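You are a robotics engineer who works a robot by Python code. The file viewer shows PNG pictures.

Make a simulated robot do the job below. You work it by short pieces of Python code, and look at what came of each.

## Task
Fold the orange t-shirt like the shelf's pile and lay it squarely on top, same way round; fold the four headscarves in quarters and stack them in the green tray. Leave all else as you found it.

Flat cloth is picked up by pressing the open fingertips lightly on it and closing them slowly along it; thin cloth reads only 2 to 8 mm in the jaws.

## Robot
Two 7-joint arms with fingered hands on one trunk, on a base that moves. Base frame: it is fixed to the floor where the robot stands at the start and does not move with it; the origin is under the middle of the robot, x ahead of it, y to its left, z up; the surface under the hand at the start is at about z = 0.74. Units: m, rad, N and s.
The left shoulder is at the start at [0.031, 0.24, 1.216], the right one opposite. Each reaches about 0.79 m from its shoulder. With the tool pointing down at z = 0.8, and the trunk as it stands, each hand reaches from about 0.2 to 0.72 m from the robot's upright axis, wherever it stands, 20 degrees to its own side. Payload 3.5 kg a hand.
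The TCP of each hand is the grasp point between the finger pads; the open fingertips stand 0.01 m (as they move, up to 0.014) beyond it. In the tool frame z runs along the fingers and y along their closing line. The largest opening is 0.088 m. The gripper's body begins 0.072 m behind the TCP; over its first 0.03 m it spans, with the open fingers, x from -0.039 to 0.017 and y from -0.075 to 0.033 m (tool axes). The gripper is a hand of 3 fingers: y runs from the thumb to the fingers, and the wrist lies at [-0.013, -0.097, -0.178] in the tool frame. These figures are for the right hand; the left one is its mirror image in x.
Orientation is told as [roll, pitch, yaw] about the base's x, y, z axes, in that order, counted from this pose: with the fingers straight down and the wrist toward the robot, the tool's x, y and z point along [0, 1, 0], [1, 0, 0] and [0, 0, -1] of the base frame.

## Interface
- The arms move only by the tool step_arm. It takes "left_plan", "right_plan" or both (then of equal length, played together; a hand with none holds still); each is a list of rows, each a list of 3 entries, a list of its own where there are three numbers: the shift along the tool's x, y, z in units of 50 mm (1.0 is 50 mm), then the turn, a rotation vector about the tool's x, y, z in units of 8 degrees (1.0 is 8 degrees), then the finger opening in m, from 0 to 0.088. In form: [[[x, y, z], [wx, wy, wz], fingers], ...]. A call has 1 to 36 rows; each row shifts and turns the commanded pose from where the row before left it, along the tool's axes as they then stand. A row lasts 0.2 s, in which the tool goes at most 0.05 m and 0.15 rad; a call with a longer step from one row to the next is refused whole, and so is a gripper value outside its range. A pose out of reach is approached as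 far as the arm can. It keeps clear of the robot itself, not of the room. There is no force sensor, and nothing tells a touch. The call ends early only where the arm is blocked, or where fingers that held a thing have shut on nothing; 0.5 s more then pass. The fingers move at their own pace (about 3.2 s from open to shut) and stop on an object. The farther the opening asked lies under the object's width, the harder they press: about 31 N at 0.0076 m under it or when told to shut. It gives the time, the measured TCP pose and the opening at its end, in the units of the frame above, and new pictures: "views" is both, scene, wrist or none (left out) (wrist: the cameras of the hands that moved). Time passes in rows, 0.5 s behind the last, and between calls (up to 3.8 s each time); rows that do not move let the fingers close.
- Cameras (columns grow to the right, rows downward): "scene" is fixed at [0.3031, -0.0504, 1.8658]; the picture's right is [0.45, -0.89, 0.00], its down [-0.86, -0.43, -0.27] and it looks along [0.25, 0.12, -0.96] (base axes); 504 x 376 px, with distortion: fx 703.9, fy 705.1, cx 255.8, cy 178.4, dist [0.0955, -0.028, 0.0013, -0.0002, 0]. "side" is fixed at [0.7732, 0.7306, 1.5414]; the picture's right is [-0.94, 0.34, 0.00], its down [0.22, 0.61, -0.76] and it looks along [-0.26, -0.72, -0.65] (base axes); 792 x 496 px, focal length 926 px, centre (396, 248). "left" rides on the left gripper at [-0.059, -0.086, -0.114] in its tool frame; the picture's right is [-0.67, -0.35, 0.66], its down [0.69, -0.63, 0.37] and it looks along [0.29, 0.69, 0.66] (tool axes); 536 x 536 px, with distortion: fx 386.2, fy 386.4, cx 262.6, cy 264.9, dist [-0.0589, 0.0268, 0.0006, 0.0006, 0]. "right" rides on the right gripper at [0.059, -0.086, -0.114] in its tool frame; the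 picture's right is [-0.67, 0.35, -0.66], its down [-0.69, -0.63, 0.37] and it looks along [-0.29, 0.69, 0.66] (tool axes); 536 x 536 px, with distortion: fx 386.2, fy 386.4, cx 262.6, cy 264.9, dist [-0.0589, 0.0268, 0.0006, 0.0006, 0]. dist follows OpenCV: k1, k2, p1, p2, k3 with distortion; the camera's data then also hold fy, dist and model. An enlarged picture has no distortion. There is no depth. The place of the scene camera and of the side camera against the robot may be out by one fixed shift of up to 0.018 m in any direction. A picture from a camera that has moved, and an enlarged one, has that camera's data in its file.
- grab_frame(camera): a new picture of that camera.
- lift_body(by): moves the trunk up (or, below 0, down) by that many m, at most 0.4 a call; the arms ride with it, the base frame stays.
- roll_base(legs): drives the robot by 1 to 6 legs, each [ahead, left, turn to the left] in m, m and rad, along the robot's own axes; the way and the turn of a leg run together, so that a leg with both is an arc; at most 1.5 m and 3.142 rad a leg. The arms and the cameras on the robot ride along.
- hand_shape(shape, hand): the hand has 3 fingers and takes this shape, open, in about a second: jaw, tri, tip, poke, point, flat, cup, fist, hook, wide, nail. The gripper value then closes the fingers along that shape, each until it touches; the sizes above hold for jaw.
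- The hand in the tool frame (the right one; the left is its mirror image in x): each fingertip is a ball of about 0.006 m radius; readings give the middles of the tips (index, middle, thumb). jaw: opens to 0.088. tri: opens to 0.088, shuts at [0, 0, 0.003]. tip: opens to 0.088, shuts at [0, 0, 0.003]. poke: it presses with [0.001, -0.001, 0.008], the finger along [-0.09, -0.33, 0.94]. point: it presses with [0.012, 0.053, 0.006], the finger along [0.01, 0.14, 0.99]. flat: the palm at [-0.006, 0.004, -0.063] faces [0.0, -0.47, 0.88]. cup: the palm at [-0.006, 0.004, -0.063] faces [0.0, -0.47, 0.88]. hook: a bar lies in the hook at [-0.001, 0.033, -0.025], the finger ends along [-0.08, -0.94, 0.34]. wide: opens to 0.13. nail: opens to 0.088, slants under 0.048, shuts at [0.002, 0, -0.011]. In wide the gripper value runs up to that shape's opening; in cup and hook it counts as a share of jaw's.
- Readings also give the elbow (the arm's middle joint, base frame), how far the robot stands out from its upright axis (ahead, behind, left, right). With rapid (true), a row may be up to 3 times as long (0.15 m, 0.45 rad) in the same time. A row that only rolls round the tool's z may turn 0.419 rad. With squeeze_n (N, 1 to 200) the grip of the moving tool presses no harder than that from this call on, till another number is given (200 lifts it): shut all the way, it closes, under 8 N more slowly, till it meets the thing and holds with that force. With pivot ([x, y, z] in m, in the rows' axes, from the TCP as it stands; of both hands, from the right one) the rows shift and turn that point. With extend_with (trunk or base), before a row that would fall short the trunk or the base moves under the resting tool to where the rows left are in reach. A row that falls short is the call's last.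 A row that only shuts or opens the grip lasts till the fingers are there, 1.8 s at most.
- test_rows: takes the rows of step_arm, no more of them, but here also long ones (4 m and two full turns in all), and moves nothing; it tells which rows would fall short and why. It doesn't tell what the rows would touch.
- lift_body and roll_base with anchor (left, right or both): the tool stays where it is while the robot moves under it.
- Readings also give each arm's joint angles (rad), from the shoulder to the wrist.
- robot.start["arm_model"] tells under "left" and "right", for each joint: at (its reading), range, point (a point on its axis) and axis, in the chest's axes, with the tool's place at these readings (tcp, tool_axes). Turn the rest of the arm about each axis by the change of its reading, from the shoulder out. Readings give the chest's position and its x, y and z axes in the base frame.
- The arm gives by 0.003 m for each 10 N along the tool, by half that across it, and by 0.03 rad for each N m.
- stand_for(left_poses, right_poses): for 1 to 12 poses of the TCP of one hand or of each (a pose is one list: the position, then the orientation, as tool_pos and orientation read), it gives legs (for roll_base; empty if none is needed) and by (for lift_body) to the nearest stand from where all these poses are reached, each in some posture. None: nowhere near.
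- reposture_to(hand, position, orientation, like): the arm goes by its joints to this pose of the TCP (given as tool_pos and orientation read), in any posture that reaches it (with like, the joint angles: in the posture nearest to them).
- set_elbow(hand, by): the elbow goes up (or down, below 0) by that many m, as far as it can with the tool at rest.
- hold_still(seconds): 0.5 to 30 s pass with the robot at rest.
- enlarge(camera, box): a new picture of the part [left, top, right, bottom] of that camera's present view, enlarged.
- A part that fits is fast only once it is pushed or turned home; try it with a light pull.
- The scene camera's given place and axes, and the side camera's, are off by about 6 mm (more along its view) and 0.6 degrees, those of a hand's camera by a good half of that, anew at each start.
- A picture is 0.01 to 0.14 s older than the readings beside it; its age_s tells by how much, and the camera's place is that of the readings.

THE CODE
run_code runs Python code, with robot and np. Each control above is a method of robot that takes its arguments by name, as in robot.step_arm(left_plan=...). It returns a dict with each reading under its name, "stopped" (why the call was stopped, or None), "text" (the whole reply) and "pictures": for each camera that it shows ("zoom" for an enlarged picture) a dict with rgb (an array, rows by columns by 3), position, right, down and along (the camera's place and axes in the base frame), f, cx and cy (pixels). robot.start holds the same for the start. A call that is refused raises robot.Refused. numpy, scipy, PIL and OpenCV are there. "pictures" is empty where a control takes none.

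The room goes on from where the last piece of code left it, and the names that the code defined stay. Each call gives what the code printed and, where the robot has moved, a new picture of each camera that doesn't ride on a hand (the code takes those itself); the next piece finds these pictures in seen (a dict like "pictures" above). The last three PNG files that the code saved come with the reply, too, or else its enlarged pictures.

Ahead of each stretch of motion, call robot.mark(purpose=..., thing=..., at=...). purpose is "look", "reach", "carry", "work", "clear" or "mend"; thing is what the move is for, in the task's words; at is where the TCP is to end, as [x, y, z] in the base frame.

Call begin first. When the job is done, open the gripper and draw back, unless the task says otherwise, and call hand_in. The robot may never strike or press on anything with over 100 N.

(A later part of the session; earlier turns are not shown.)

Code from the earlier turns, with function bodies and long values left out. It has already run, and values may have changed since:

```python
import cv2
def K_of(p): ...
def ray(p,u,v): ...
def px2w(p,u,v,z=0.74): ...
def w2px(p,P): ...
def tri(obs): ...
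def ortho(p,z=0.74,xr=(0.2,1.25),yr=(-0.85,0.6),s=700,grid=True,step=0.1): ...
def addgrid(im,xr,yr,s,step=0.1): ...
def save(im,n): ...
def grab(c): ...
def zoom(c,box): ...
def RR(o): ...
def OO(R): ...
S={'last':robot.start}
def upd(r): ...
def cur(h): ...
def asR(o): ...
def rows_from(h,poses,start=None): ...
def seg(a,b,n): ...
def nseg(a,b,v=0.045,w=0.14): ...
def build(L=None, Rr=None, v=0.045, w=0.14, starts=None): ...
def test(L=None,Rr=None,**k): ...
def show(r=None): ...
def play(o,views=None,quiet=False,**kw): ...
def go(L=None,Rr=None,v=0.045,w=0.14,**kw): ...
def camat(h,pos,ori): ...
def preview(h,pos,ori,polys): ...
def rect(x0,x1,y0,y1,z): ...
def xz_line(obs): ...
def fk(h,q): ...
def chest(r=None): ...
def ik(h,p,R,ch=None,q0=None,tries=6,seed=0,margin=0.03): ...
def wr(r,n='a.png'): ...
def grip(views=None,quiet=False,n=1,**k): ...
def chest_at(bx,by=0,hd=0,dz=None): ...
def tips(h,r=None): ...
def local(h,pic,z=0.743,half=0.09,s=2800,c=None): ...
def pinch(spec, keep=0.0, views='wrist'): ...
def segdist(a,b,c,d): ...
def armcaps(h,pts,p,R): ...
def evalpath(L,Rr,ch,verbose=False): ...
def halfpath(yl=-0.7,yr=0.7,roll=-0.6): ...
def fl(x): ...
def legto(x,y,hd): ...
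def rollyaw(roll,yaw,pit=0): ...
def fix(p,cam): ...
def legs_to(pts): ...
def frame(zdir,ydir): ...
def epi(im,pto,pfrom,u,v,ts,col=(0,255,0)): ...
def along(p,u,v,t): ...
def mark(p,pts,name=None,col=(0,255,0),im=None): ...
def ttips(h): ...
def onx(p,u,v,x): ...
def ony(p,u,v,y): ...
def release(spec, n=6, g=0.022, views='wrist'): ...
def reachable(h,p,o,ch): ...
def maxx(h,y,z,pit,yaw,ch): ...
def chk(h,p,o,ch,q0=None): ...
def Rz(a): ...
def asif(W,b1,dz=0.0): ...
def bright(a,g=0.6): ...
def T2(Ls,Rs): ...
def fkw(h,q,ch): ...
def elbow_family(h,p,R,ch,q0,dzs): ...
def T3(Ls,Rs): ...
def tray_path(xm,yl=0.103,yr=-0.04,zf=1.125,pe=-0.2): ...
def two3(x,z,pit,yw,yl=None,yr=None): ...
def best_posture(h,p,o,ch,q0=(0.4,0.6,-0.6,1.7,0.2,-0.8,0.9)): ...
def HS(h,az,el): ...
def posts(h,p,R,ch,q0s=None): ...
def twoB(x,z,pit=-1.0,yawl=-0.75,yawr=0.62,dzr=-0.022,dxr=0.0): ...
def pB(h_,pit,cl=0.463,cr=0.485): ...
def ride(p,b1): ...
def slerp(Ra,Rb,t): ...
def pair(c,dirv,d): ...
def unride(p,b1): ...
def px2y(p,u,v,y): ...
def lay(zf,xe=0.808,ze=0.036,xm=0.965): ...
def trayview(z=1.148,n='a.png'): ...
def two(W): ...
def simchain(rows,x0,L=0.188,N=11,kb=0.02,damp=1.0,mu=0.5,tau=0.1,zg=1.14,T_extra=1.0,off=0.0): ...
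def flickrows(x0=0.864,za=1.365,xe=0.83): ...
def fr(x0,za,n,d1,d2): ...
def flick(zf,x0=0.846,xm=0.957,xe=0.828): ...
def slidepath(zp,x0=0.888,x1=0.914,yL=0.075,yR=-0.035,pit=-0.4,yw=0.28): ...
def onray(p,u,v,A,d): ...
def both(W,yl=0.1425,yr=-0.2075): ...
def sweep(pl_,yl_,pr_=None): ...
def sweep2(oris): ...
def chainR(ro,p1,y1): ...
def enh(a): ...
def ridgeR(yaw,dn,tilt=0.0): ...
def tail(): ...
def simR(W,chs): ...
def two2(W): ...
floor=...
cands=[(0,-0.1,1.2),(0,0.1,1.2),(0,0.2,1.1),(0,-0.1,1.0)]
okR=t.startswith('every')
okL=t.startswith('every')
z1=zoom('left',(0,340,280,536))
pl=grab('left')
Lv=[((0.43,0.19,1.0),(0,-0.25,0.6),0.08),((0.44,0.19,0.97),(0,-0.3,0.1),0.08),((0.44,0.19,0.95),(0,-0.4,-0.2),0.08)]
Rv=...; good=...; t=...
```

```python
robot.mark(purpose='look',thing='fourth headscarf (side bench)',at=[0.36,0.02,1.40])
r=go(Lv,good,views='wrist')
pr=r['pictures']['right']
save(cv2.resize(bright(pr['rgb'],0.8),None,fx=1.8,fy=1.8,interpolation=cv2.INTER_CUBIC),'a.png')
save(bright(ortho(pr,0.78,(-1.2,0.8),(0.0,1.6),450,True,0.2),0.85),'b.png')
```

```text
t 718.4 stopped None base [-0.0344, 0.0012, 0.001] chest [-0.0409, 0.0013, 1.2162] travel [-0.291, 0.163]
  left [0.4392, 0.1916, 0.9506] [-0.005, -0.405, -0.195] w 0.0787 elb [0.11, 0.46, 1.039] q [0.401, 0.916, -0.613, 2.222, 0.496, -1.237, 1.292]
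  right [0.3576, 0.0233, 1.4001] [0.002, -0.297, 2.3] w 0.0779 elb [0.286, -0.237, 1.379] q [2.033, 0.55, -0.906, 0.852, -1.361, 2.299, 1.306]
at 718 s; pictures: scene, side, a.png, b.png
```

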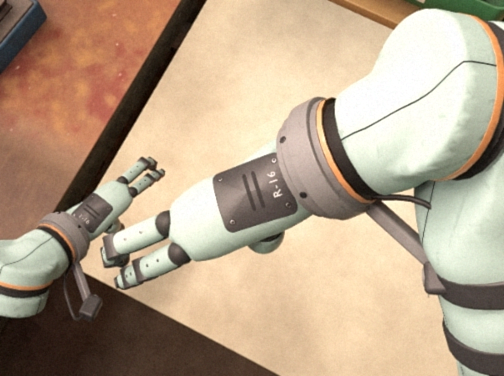

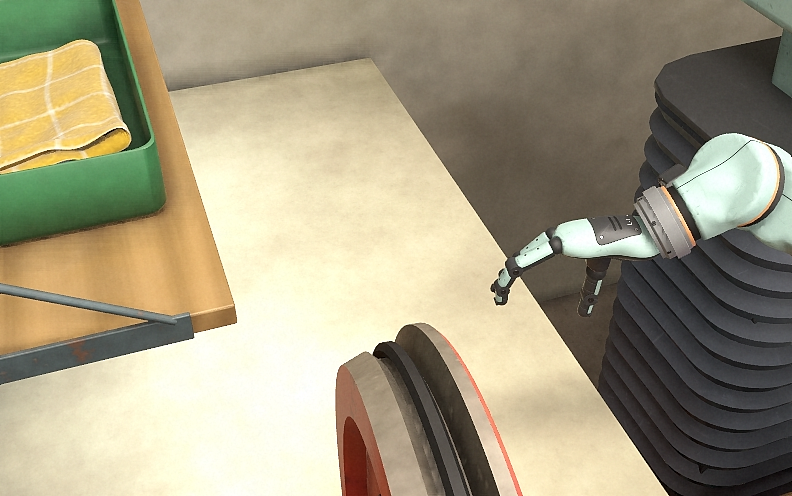

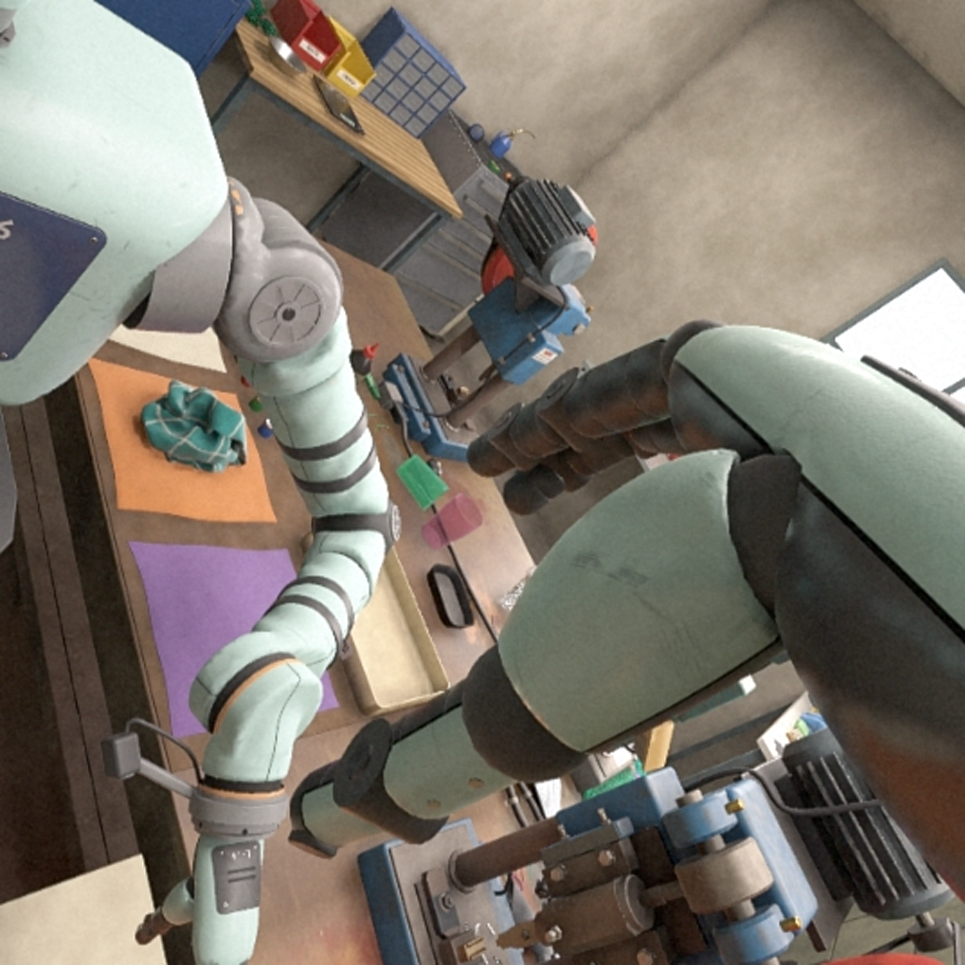

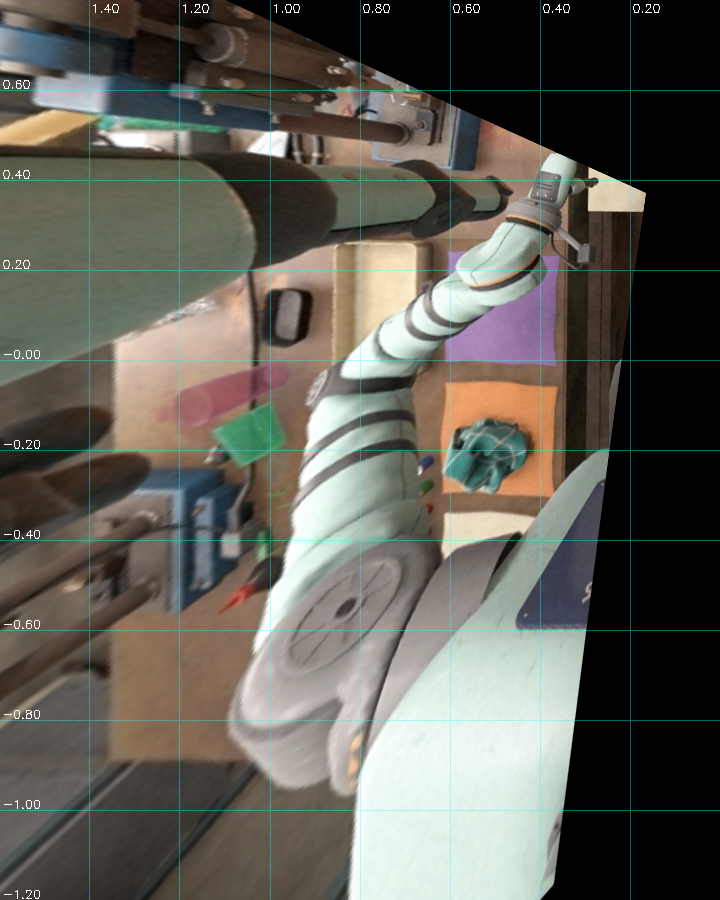

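```python
zr=zoom('right',(40,180,170,310)); save(bright(zr['rgb'],0.8),'a.png'); ZR_teal=zr; PR_bench=pr
zr2=zoom('right',(140,280,290,430)); save(bright(zr2['rgb'],0.8),'b.png')
A,e=tri([(z1,362,329),(pr,339/1.8,706/1.8)]);print('lilac corner',A.round(3),e)
B,e=tri([(z1,275,210),(pr,447/1.8,688/1.8)]);print('tray rim corner',B.round(3),e)
zr3=zoom('right',(110,150,230,270)); save(bright(zr3['rgb'],0.8),'c.png')
```

```text
lilac corner [0.241 0.628 0.759] [0.0042 0.0042]
tray rim corner [0.266 0.823 0.799] [0.0057 0.0057]
at 718 s; pictures: a.png, b.png, c.png
```

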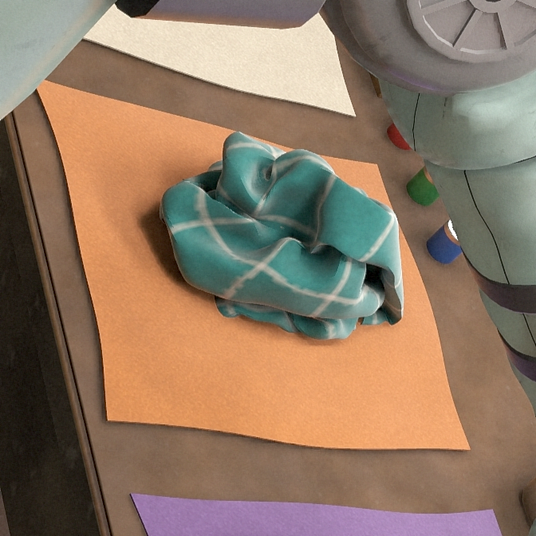

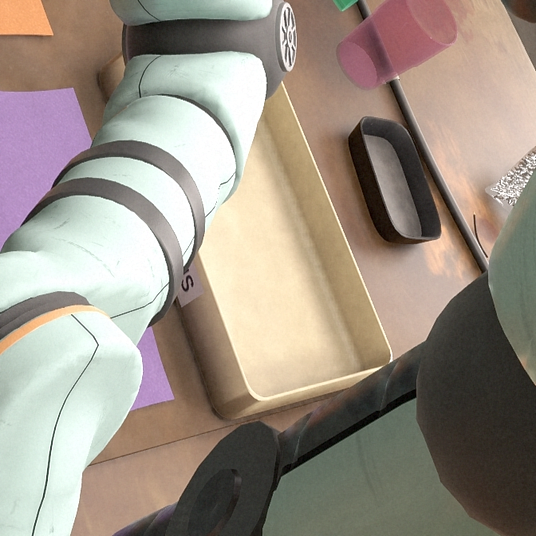

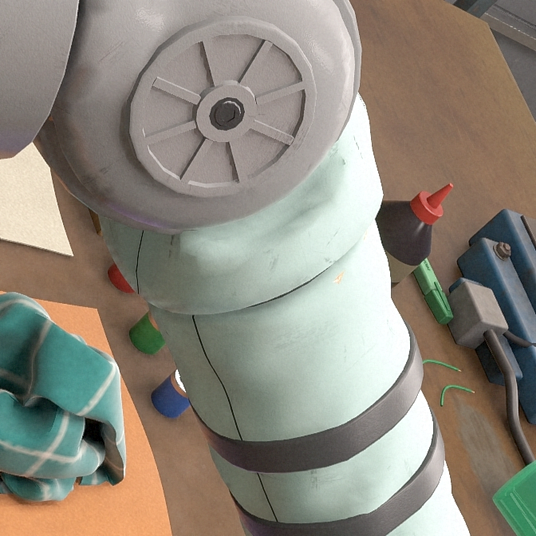

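```python
for z in (0.76,0.79,0.82): print(z,[px2w(ZR_teal,u,v,z).round(3).tolist() for u,v in ((290,230),(237,135),(165,205),(335,338),(400,320),(330,175),(108,420),(468,448),(378,165),(38,82),(445,250))])
B5=(-0.07,-0.06,1.1)
Lw=[((-0.13,0.43,0.97),(0,-0.3,1.1),0.044),((-0.19,0.50,0.87),(0,-0.1,1.3),0.042),((-0.19,0.50,0.80),(0,-0.1,1.3),0.042),((-0.19,0.50,1.05),(0,-0.3,1.2),0),((-0.17,0.47,1.27),(0,-0.7,0.8),0)]
print(ride(cur('left')[0],B5),ride(cur('right')[0],B5),T3(asif(Lw,B5),None)); print(legto(*B5))
```

```text
0.76 [[-0.234, 0.538, 0.76], [-0.313, 0.52, 0.76], [-0.237, 0.448, 0.76], [-0.146, 0.546, 0.76], [-0.168, 0.607, 0.76], [-0.293, 0.589, 0.76], [-0.071, 0.374, 0.76], [-0.063, 0.629, 0.76], [-0.314, 0.638, 0.76], [-0.32, 0.385, 0.76], [-0.241, 0.674, 0.76]]
0.79 [[-0.208, 0.512, 0.79], [-0.283, 0.494, 0.79], [-0.211, 0.425, 0.79], [-0.124, 0.52, 0.79], [-0.145, 0.578, 0.79], [-0.265, 0.56, 0.79], [-0.052, 0.354, 0.79], [-0.044, 0.598, 0.79], [-0.285, 0.607, 0.79], [-0.291, 0.364, 0.79], [-0.215, 0.642, 0.79]]
0.82 [[-0.182, 0.485, 0.82], [-0.254, 0.468, 0.82], [-0.185, 0.403, 0.82], [-0.101, 0.493, 0.82], [-0.122, 0.549, 0.82], [-0.237, 0.532, 0.82], [-0.033, 0.334, 0.82], [-0.026, 0.568, 0.82], [-0.255, 0.576, 0.82], [-0.261, 0.344, 0.82], [-0.188, 0.61, 0.82]]
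[-0.0244  0.4484  0.9506] [0.0885 0.2992 1.4001] every row is in reach
[-0.06560730703589632, -0.03528475182272758, 1.0990000000000002]
at 718 s; pictures: scene, side
```

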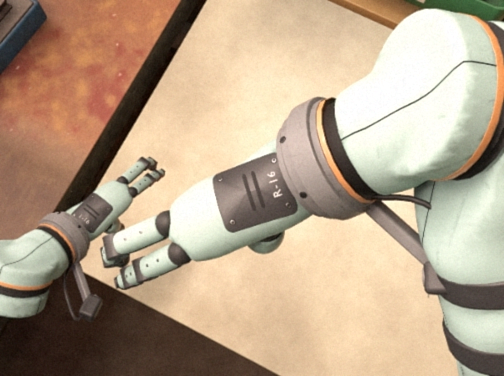

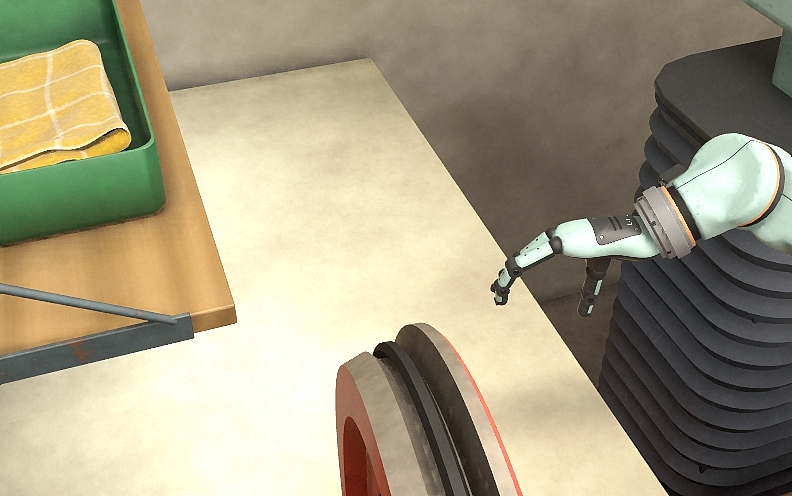

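```python
robot.mark(purpose='reach',thing='teal headscarf on the side bench',at=[-0.19,0.50,0.80])
r=upd(robot.roll_base(legs=[legto(*B5)])); show(r)
if not r['stopped']:
    Rr0=cur('right')[1]; Re=asR((0,-0.25,2.45))
    Lw=[((-0.10,0.45,0.96),(0,-0.25,1.1),0.05),((-0.17,0.47,0.93),(0,-0.1,1.25),0.042)]
    Rw=[((0.11,0.29,1.26),slerp(Rr0,Re,0.5),0.06),((0.13,0.29,1.12),Re,0.044)]
    t=T3(Lw,Rw);print(t,evalpath(Lw,Rw,chest()))
    if t.startswith('every'):
        r=go(Lw,Rw,views='wrist')
        save(bright(r['pictures']['left']['rgb'],0.8),'a.png'); save(bright(r['pictures']['right']['rgb'],0.8),'b.png')
```

```text
t 721.7 stopped None base [-0.0702, -0.0631, 1.126] chest [-0.0718, -0.0657, 1.2161] travel [-0.292, 0.163]
  left [-0.0357, 0.4495, 0.9502] [-0.004, -0.403, 0.927] w 0.0787 elb [-0.421, 0.269, 1.039] q [0.403, 0.916, -0.613, 2.222, 0.496, -1.236, 1.292]
  right [0.0814, 0.303, 1.3993] [0.002, -0.299, -2.861] w 0.0779 elb [0.283, 0.126, 1.378] q [2.03, 0.552, -0.906, 0.855, -1.361, 2.297, 1.307]
every row is in reach [(np.float64(0.0), np.float64(0.0), np.float64(0.249)), (np.float64(0.0), np.float64(0.0), np.float64(0.246))]
t 724.1 stopped None base [-0.0702, -0.0631, 1.126] chest [-0.0722, -0.067, 1.2155] travel [-0.292, 0.163]
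  left [-0.1702, 0.469, 0.9307] [0.0, -0.101, 1.25] w 0.0413 elb [-0.483, 0.25, 1.09] q [0.251, 1.155, -0.398, 2.215, 0.913, -1.447, 1.443]
  right [0.1299, 0.2891, 1.1206] [0.002, -0.251, 2.449] w 0.0435 elb [0.44, 0.01, 1.198] q [1.215, 1.014, -0.833, 2.121, -1.843, 1.082, 2.855]
at 724 s; pictures: scene, side, a.png, b.png
```

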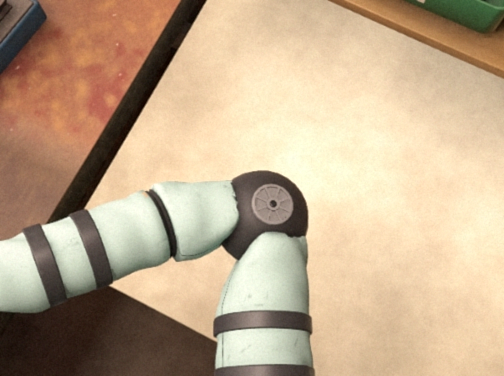

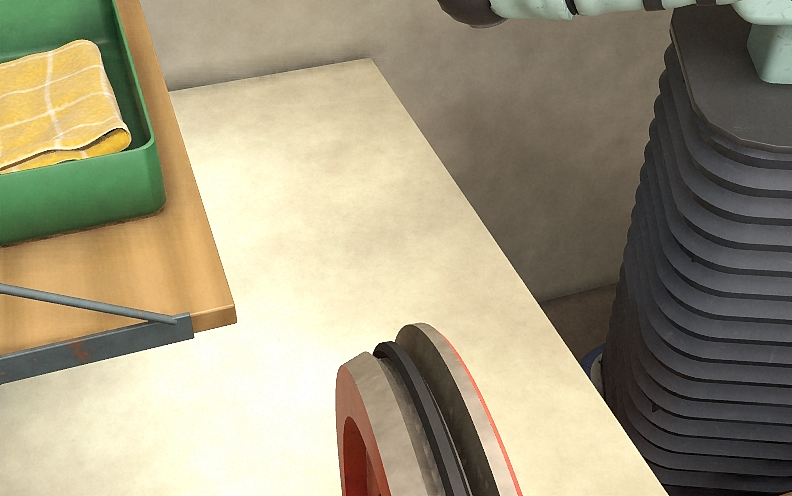

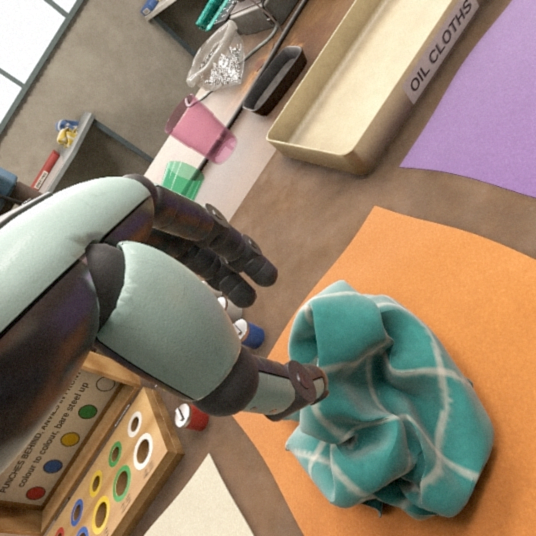

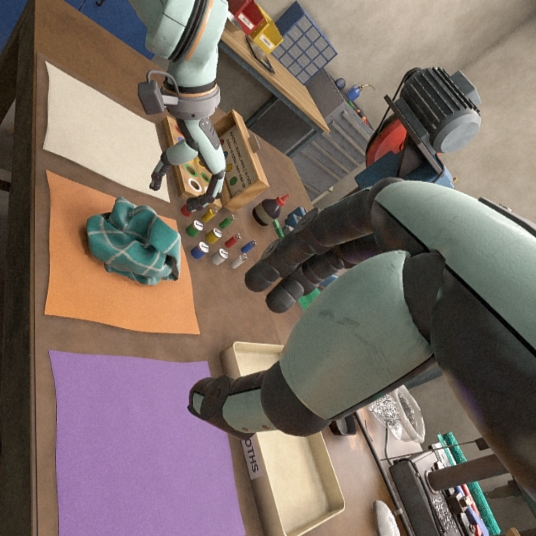

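```python
zl=zoom('left',(265,265,515,530)); zr=zoom('right',(75,185,195,305)); save(bright(zl['rgb'],0.8),'a.png'); save(bright(zr['rgb'],0.8),'b.png')
PR0=grab('right'); PL0=grab('left')
A,e=tri([(PL0,375,207),(PR0,199,335)]);print('orange corner',A.round(3),e.round(4))
A2,e=tri([(PL0,401,166),(PR0,208,362)]);print('lilac corner',A2.round(3),e.round(4))
save(bright(ortho(PR0,A[2],(-0.65,0.3),(0.3,0.95),900,True,0.1),0.85),'c.png'); zb=A[2]
```

```text
orange corner [-0.054  0.617  0.772] [0.0019 0.0019]
lilac corner [-0.006  0.622  0.771] [0.0002 0.0002]
at 724 s; pictures: a.png, b.png, c.png
```

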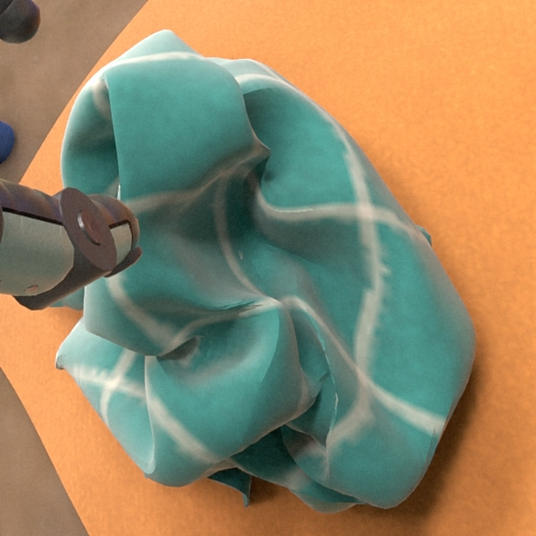

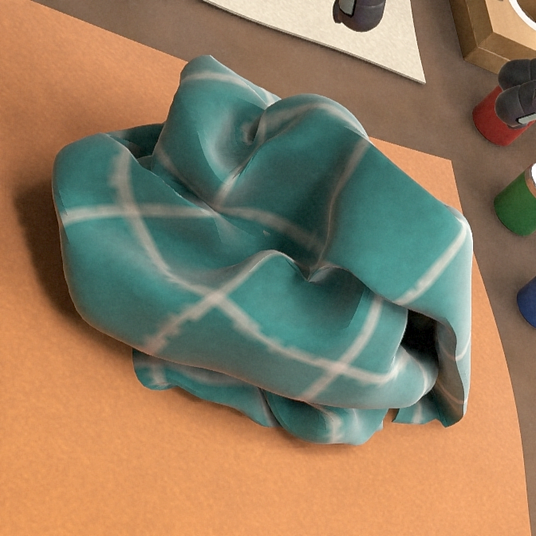

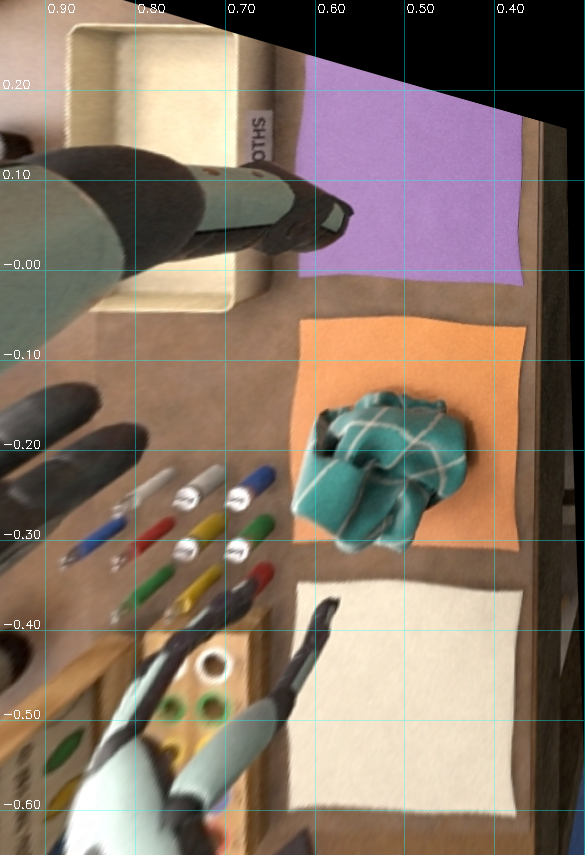

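```python
for nm,a,b in (('cross near',(367,212),(217,297)),('cross left',(362,372),(130,210)),('valley',(285,303),(215,207)),('flap tip',(267,152),(310,275)),('top far',(105,75),(468,220)),('top mid',(125,203),(368,140)),('crest2',(268,212),(275,255)),('left peak',(150,475),(205,57)),('flap edge',(205,57),(400,302))):
    P,e=tri([(zl,*a),(zr,*b)]);print(nm,P.round(3),e.round(4))
```

```text
cross near [-0.148  0.457  0.823] [0.0022 0.0022]
cross left [-0.184  0.439  0.811] [0.0037 0.0037]
valley [-0.18   0.458  0.829] [0.0028 0.0028]
flap tip [-0.149  0.478  0.844] [0.0022 0.0022]
top far [-0.155  0.51   0.883] [0.0005 0.0005]
top mid [-0.178  0.478  0.882] [0.0016 0.0016]
crest2 [-0.163  0.474  0.833] [0.0023 0.0023]
left peak [-0.236  0.456  0.839] [0.0034 0.0034]
flap edge [-0.135  0.501  0.858] [0.0028 0.0028]
at 724 s; pictures: none, as the robot has not moved
```

```python
for yw in (2.0,1.85,1.7):
    o=(0,-0.1,yw);Pg=np.array([-0.168,0.492,0.856])
    W=[(Pg+[0,-0.004,0.055],o,0.044),(Pg,o,0.044)]
    Wl=[((-0.168,0.488,0.97),(0,-0.15,yw-0.1),0),((-0.17,0.48,1.13),(0,-0.4,1.4),0),((-0.16,0.455,1.30),(0,-0.7,0.8),0)]
    t=T3(W+Wl,None);print(yw,t[:200])
    if t.startswith('every'): break
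if t.startswith('every'):
    robot.mark(purpose='reach',thing='teal headscarf on the side bench',at=[float(x) for x in Pg])
    ps=seg(cur('left'),W[0],7)+seg(W[0],W[1],4)+seg(W[1],(Pg,o,0.0),8)+[(Pg,asR(o),0.0)]*3
    r=play({'left':ps},views='wrist'); print(ttips('left'))
    save(bright(r['pictures']['left']['rgb'],0.8),'a.png'); zr=zoom('right',(50,140,250,340)); save(bright(zr['rgb'],0.8),'b.png')
```

```text
2.0 every row is in reach
t 731.4 stopped None base [-0.0702, -0.0631, 1.126] chest [-0.0718, -0.067, 1.2161] travel [-0.292, 0.163]
  left [-0.1679, 0.4923, 0.8553] [-0.004, -0.098, 1.998] w 0.0 elb [-0.391, 0.255, 1.004] q [0.377, 0.754, -0.545, 1.918, 0.775, -2.103, 2.232]
  right [0.1304, 0.2889, 1.1211] [0.002, -0.253, 2.45] w 0.0435 elb [0.44, 0.01, 1.199] q [1.213, 1.014, -0.833, 2.121, -1.841, 1.082, 2.855]
[[-0.0056  0.0055  0.0041]
 [ 0.0101 -0.0005  0.0043]
 [-0.0014 -0.0045  0.0037]]
at 731 s; pictures: scene, side, a.png, b.png
```

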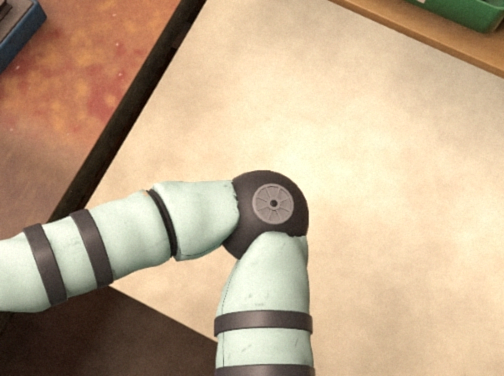

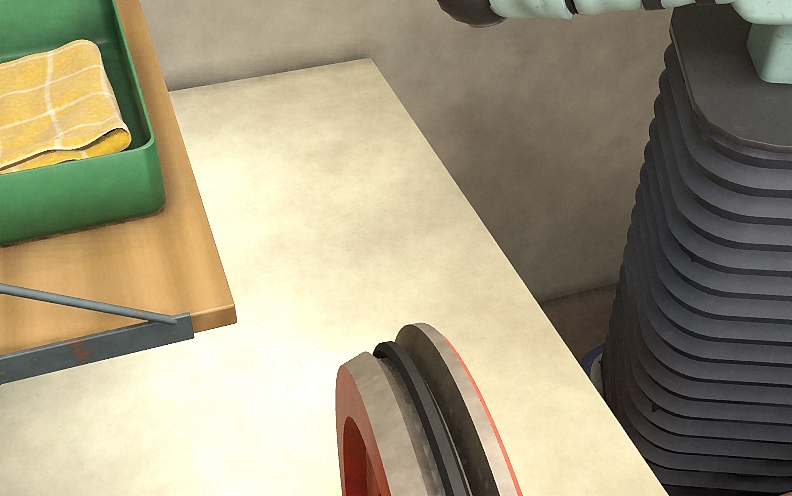

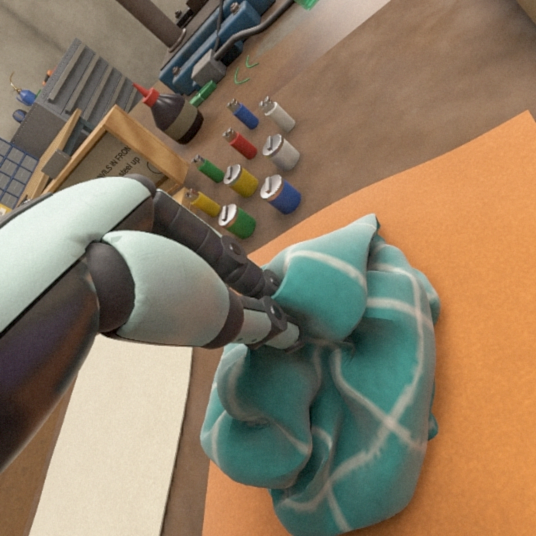

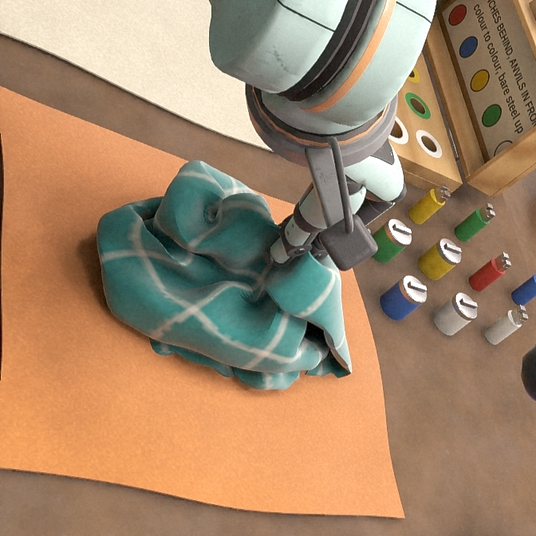

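```python
Wl=[((-0.168,0.475,0.97),(0,-0.15,1.9),0,0.02),((-0.165,0.458,1.13),(0,-0.4,1.4),0,0.025),((-0.155,0.445,1.30),(0,-0.7,0.8),0,0.03)]
t=T3(Wl,None);print(t)
if t.startswith('every'):
    robot.mark(purpose='carry',thing='teal headscarf to the work table',at=[0.5,0.05,1.28])
    r=go(Wl,None,w=0.11)
    pr=grab('right'); save(bright(pr['rgb'],0.8),'a.png')
    save(np.hstack([bright(ortho(p,0.771,(-0.45,0.05),(0.3,0.9),900,True,0.1),0.85) for p in (PR0,pr)]),'b.png')
```

```text
every row is in reach
t 736.6 stopped None base [-0.0702, -0.0631, 1.126] chest [-0.0724, -0.0668, 1.2153] travel [-0.292, 0.163]
  left [-0.1525, 0.4448, 1.2993] [0.0, -0.698, 0.805] w 0.0 elb [-0.487, 0.281, 1.165] q [0.48, 1.29, 0.466, 2.321, 1.665, -1.44, 0.967]
  right [0.13, 0.2892, 1.1211] [0.002, -0.251, 2.45] w 0.0435 elb [0.44, 0.01, 1.199] q [1.216, 1.014, -0.831, 2.121, -1.841, 1.084, 2.854]
at 737 s; pictures: scene, side, a.png, b.png
```

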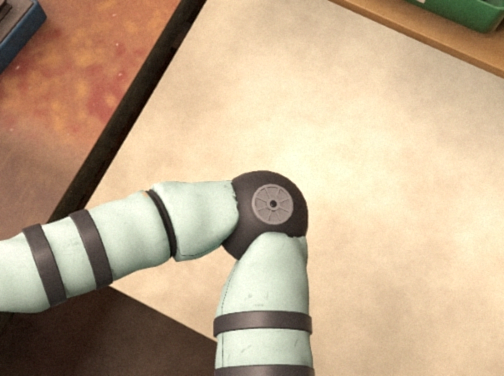

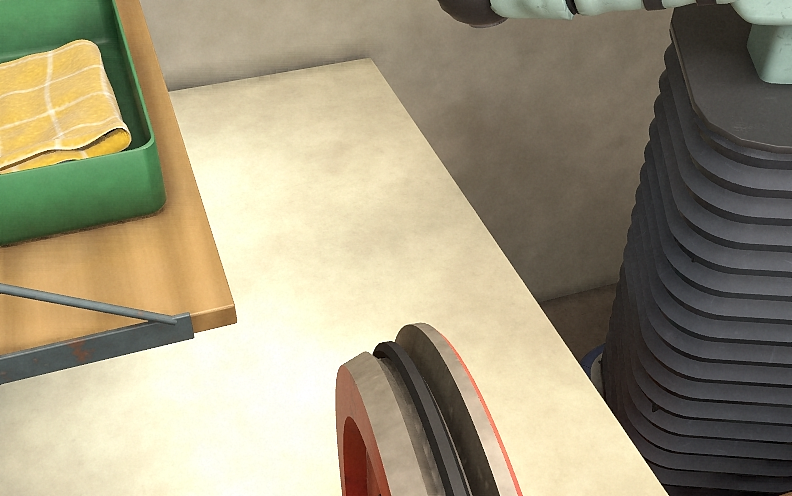

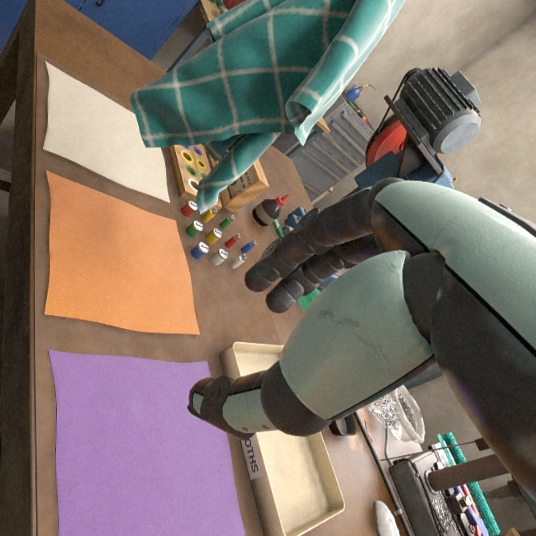

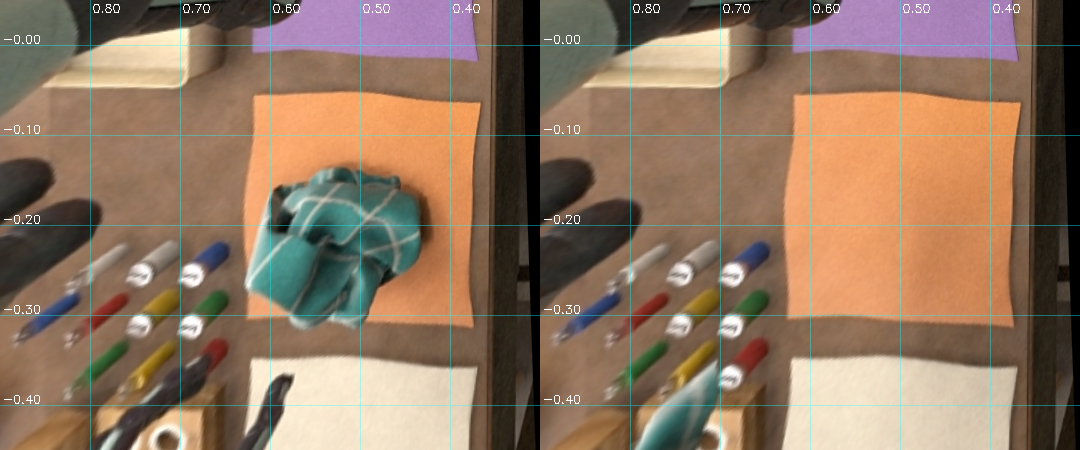

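```python
r=upd(robot.roll_base(legs=[legto(-0.037,-0.038,-0.10)])); show(r)
Lw=[((0.47,0.15,1.30),(0,-0.78,-0.6),0),((0.50,0.06,1.30),(0,-0.8,-0.8),0)]
Rw=[((0.40,-0.16,1.09),slerp(cur('right')[1],HS('right',1.3,0.0),0.5),0.044),((0.44,-0.17,1.05),HS('right',1.3,0.0),0.044)]
print(T3(Lw,Rw),evalpath(Lw,Rw,chest(),True))
```

```text
t 743.5 stopped None base [-0.037, -0.0394, -0.072] chest [-0.0409, -0.0359, 1.2153] travel [-0.291, 0.164]
  left [0.4078, 0.2225, 1.2992] [-0.002, -0.698, -0.398] w 0.0 elb [0.135, 0.475, 1.165] q [0.48, 1.29, 0.466, 2.323, 1.665, -1.44, 0.967]
  right [0.3639, -0.0971, 1.1211] [0.002, -0.251, 1.246] w 0.0435 elb [0.215, -0.486, 1.199] q [1.216, 1.014, -0.831, 2.121, -1.841, 1.084, 2.855]
(np.float64(0.0), np.float64(0.0), np.float64(0.331)) [0.2  0.44 1.16] [ 0.13 -0.54  1.16] [ 0.77  1.16  0.06  2.16  1.49 -1.18  0.76] [ 0.81  1.22 -0.83  2.04 -1.06  0.35  2.97]
(np.float64(0.0), np.float64(0.0), np.float64(0.295)) [0.26 0.39 1.16] [ 0.09 -0.51  1.04] [ 1.    0.97 -0.2   2.    1.46 -1.09  0.61] [ 0.44  0.93 -0.69  2.03 -0.37 -0.19  2.97]
every row is in reach [(np.float64(0.0), np.float64(0.0), np.float64(0.331)), (np.float64(0.0), np.float64(0.0), np.float64(0.295))]
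at 744 s; pictures: scene, side
```

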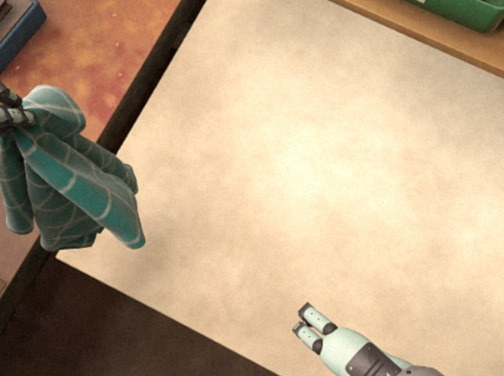

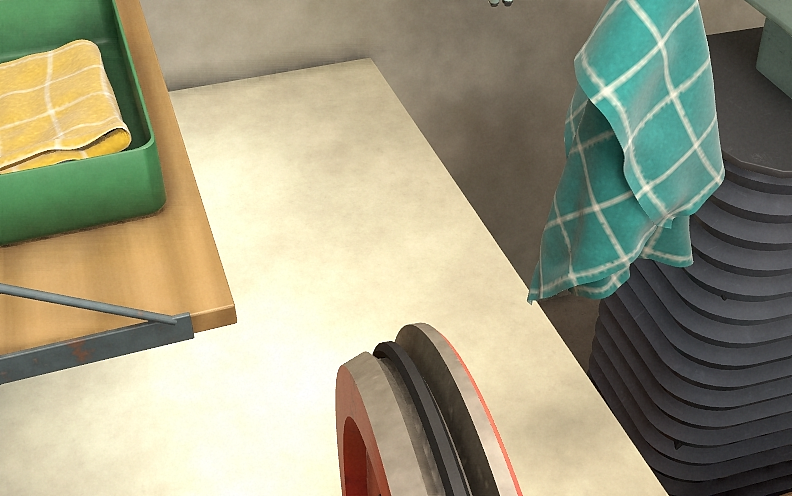

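```python
robot.mark(purpose='reach',thing='teal headscarf (a hanging corner)',at=[0.48,-0.02,1.02])
r=go(Lw,Rw,v=0.03,w=0.11)
```

```text
t 750.9 stopped None base [-0.037, -0.0394, -0.072] chest [-0.0407, -0.0369, 1.2153] travel [-0.291, 0.164]
  left [0.5, 0.0599, 1.3012] [0.01, -0.799, -0.808] w 0.0 elb [0.266, 0.371, 1.145] q [0.99, 0.897, -0.133, 2.002, 1.471, -1.189, 0.592]
  right [0.4396, -0.1712, 1.0502] [1.574, 0.0, -0.269] w 0.0437 elb [0.073, -0.496, 1.023] q [0.367, 0.859, -0.578, 2.03, 0.215, -0.176, 2.32]
at 751 s; pictures: scene, side
```

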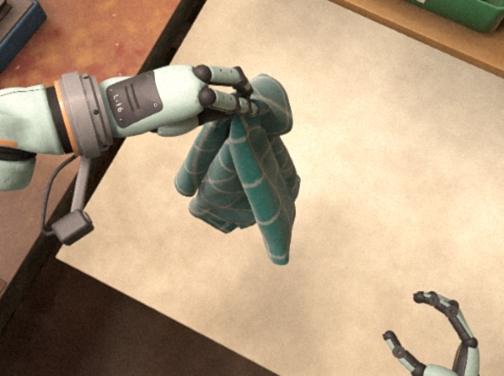

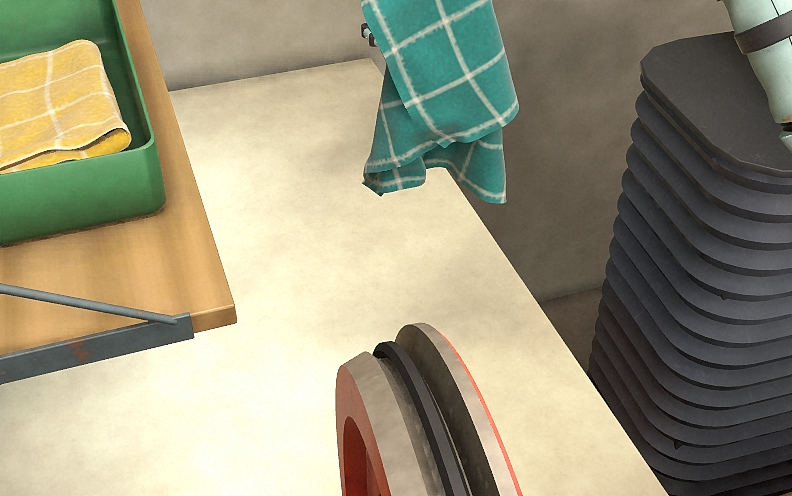

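```python
zs=zoom('scene',(120,80,380,330)); zd=zoom('side',(330,0,630,260)); pr=grab('right'); pl=grab('left')
save(bright(zs['rgb'],0.8),'a.png'); save(zd['rgb'],'b.png'); save(np.hstack([bright(pl['rgb'],0.7),bright(pr['rgb'],0.7)]),'c.png')
Zs=fix(zs,'scene');Zd=fix(zd,'side')
```

```text
at 753 s; pictures: a.png, b.png, c.png
```

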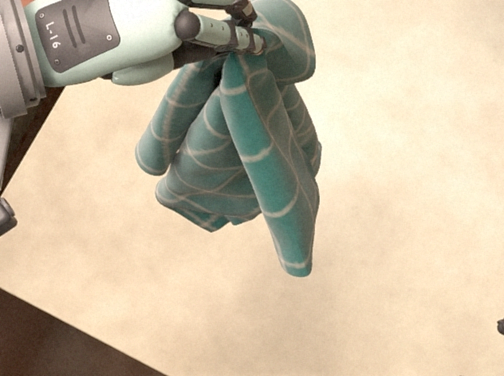

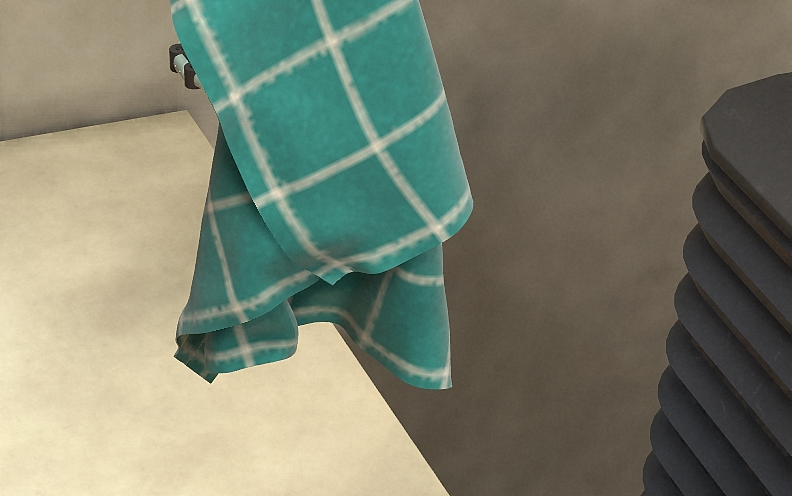

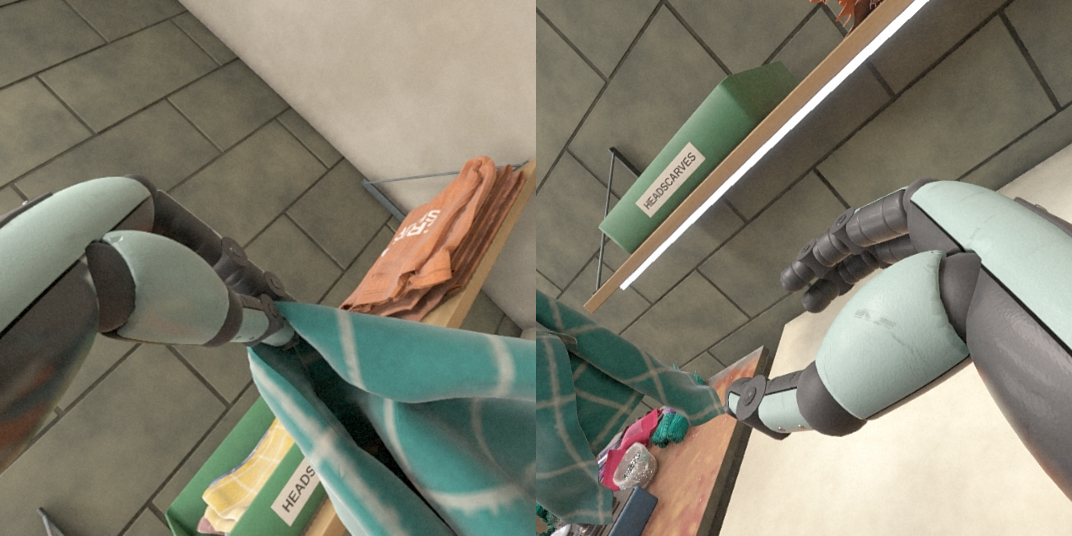

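```python
zr=zoom('right',(0,280,230,536)); save(bright(zr['rgb'],0.6),'a.png')
k=1.9; ox,oy=6*k,3*k
for nm,a,b in (('robot-side',(451,388),(77,521)),('far',(211,383),(189,410)),('far2',(175,357),(189,410))):
    P,e=tri([(Zd,a[0]+ox,a[1]+oy),(pr,*b)]);print(nm,P.round(3),e.round(4),w2px(Zs,P).round(0)+[12,2])
```

```text
robot-side [0.44  0.088 0.988] [0.0102 0.0102] [[191. 221.]]
far [0.537 0.015 0.966] [0.0035 0.0035] [[319. 166.]]
far2 [0.542 0.004 0.972] [0.0079 0.0079] [[333. 165.]]
at 753 s; pictures: a.png
```

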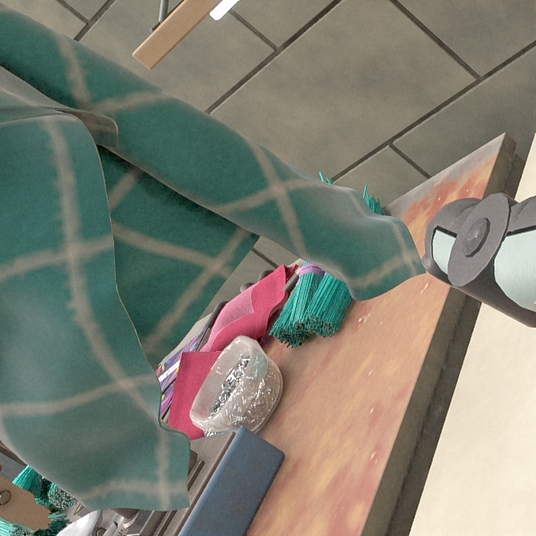

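```python
zr2=zoom('right',(0,285,110,395)); save(bright(zr2['rgb'],0.55),'a.png')
zs2=zoom('scene',(230,160,330,280)); save(bright(zs2['rgb'],0.7),'b.png'); Zs2=fix(zs2,'scene')
zd=zoom('side',(330,0,630,260)); Zd=fix(zd,'side'); zr=zoom('right',(0,280,230,536)); save(zd['rgb'],'c.png')
for t in (0.2,0.23,0.26,0.29,0.32,0.35): 
    P=along(zr,118,147,t); print(t,P.round(3),w2px(Zs2,P).round(0)+[25,4],w2px(Zd,P).round(0)-[ox,oy])
```

```text
0.2 [ 0.434 -0.089  1.101] [[454. 381.]] [[317.6  34.3]]
0.23 [ 0.45  -0.064  1.1  ] [[407. 307.]] [[307.6  61.3]]
0.26 [ 0.467 -0.039  1.099] [[361. 235.]] [[296.6  90.3]]
0.29 [ 0.483 -0.013  1.098] [[317. 165.]] [[285.6 120.3]]
0.32 [0.499 0.012 1.097] [[273.  95.]] [[273.6 151.3]]
0.35 [0.515 0.037 1.095] [[230.  28.]] [[261.6 184.3]]
at 753 s; pictures: a.png, b.png, c.png
```

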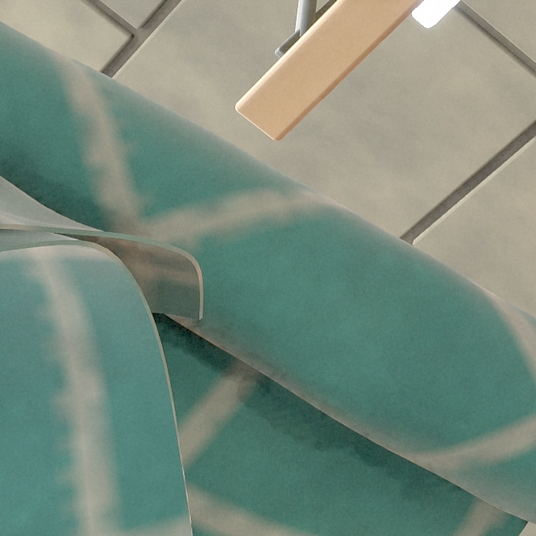

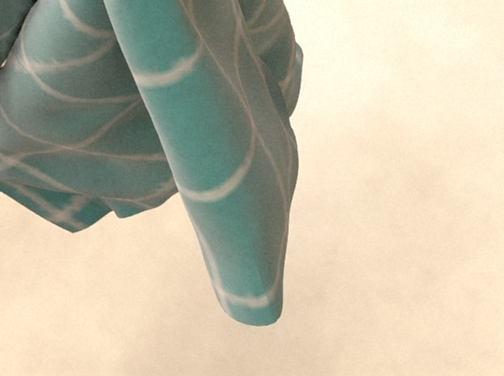

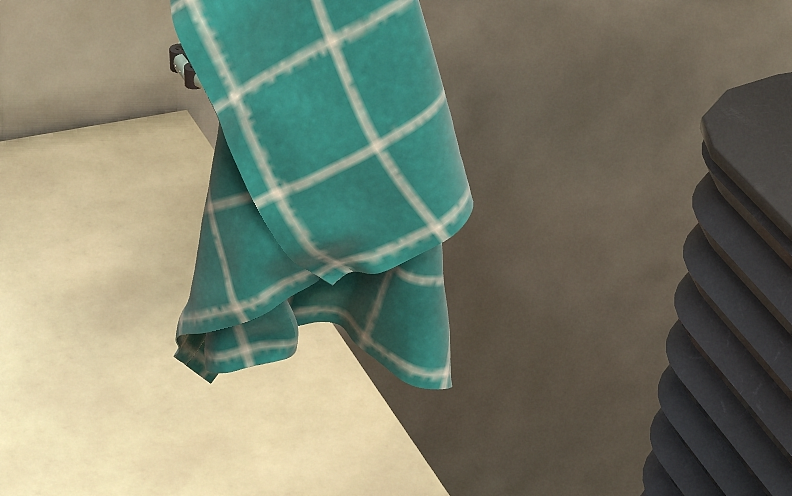

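```python
sx,sy=-8*3.13,-1*3.13
for nm,s_,d_,r_ in (('tip a',(73,232),(451,388),(187,508)),('tip b',(118,216),(451,388),(187,508))):
    for pair_ in (((Zs2,s_[0]+sx,s_[1]+sy),(Zd,d_[0]+ox,d_[1]+oy)),((Zs2,s_[0]+sx,s_[1]+sy),(zr,*r_)),((Zd,d_[0]+ox,d_[1]+oy),(zr,*r_))):
        P,e=tri(list(pair_));print(nm,P.round(3),e.round(4))
for nm,d_,r_ in (('cross',(442,374),(165,487)),('edge up s1',(443,283),(158,380)),('hem s1',(363,345),(45,470)),('tipalt',(451,388),(78,510))):
    P,e=tri([(Zd,d_[0]+ox,d_[1]+oy),(zr,*r_)]);print(nm,P.round(3),e.round(4),w2px(Zs2,P).round(0)-[sx,sy])
print(w2px(Zd,tips('right')).round(0))
```

```text
tip a [0.432 0.075 0.979] [0.0096 0.0096]
tip a [0.44  0.067 0.992] [0.0017 0.0017]
tip a [0.439 0.088 0.988] [0.0094 0.0094]
tip b [0.438 0.066 0.978] [0.0191 0.0191]
tip b [0.445 0.056 0.996] [0.0068 0.0068]
tip b [0.439 0.088 0.988] [0.0094 0.0094]
cross [0.443 0.088 0.998] [0.0075 0.0075] [[ 32.04 195.13]]
edge up s1 [0.444 0.055 1.033] [0.0197 0.0197] [[102.04 212.13]]
hem s1 [0.462 0.097 1.031] [0.0205 0.0205] [[ 29.04 125.13]]
tipalt [0.443 0.117 1.012] [0.0015 0.0015] [[-34.96 155.13]]
[[220.  56.]
 [219.  79.]
 [315.  60.]]
at 753 s; pictures: none, as the robot has not moved
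```

```python
K,e=tri([(Zs2,73+sx,232+sy),(zr,187,508)])
for s_ in ((118,216),(110,210)):
    for r_ in ((188,437),(160,422),(158,380)):
        P,e=tri([(Zs2,s_[0]+sx,s_[1]+sy),(zr,*r_)]);print(s_,r_,P.round(3),e.round(4),np.linalg.norm(P-K).round(3))
Rg=HS('right',1.5,0.45); Pg=K+np.array([0.002,0.013,0.016])
W=[(Pg-0.10*Rg[:,2]+[0,0,0.01],Rg,0.04),(Pg-0.055*Rg[:,2],Rg,0.04),(Pg,Rg,0.04)]
print(K,T3(None,W))
```

```text
(118, 216) (188, 437) [0.451 0.052 1.01 ] [0.0022 0.0022] 0.026
(118, 216) (160, 422) [0.449 0.05  1.022] [0.0026 0.0026] 0.036
(118, 216) (158, 380) [0.453 0.047 1.031] [0.0078 0.0078] 0.046
(110, 210) (188, 437) [0.452 0.056 1.009] [0.0026 0.0026] 0.024
(110, 210) (160, 422) [0.451 0.054 1.021] [0.0029 0.0029] 0.033
(110, 210) (158, 380) [0.454 0.051 1.03 ] [0.0082 0.0082] 0.044
[0.4398 0.0672 0.9923] every row is in reach
at 753 s; pictures: scene, side
```

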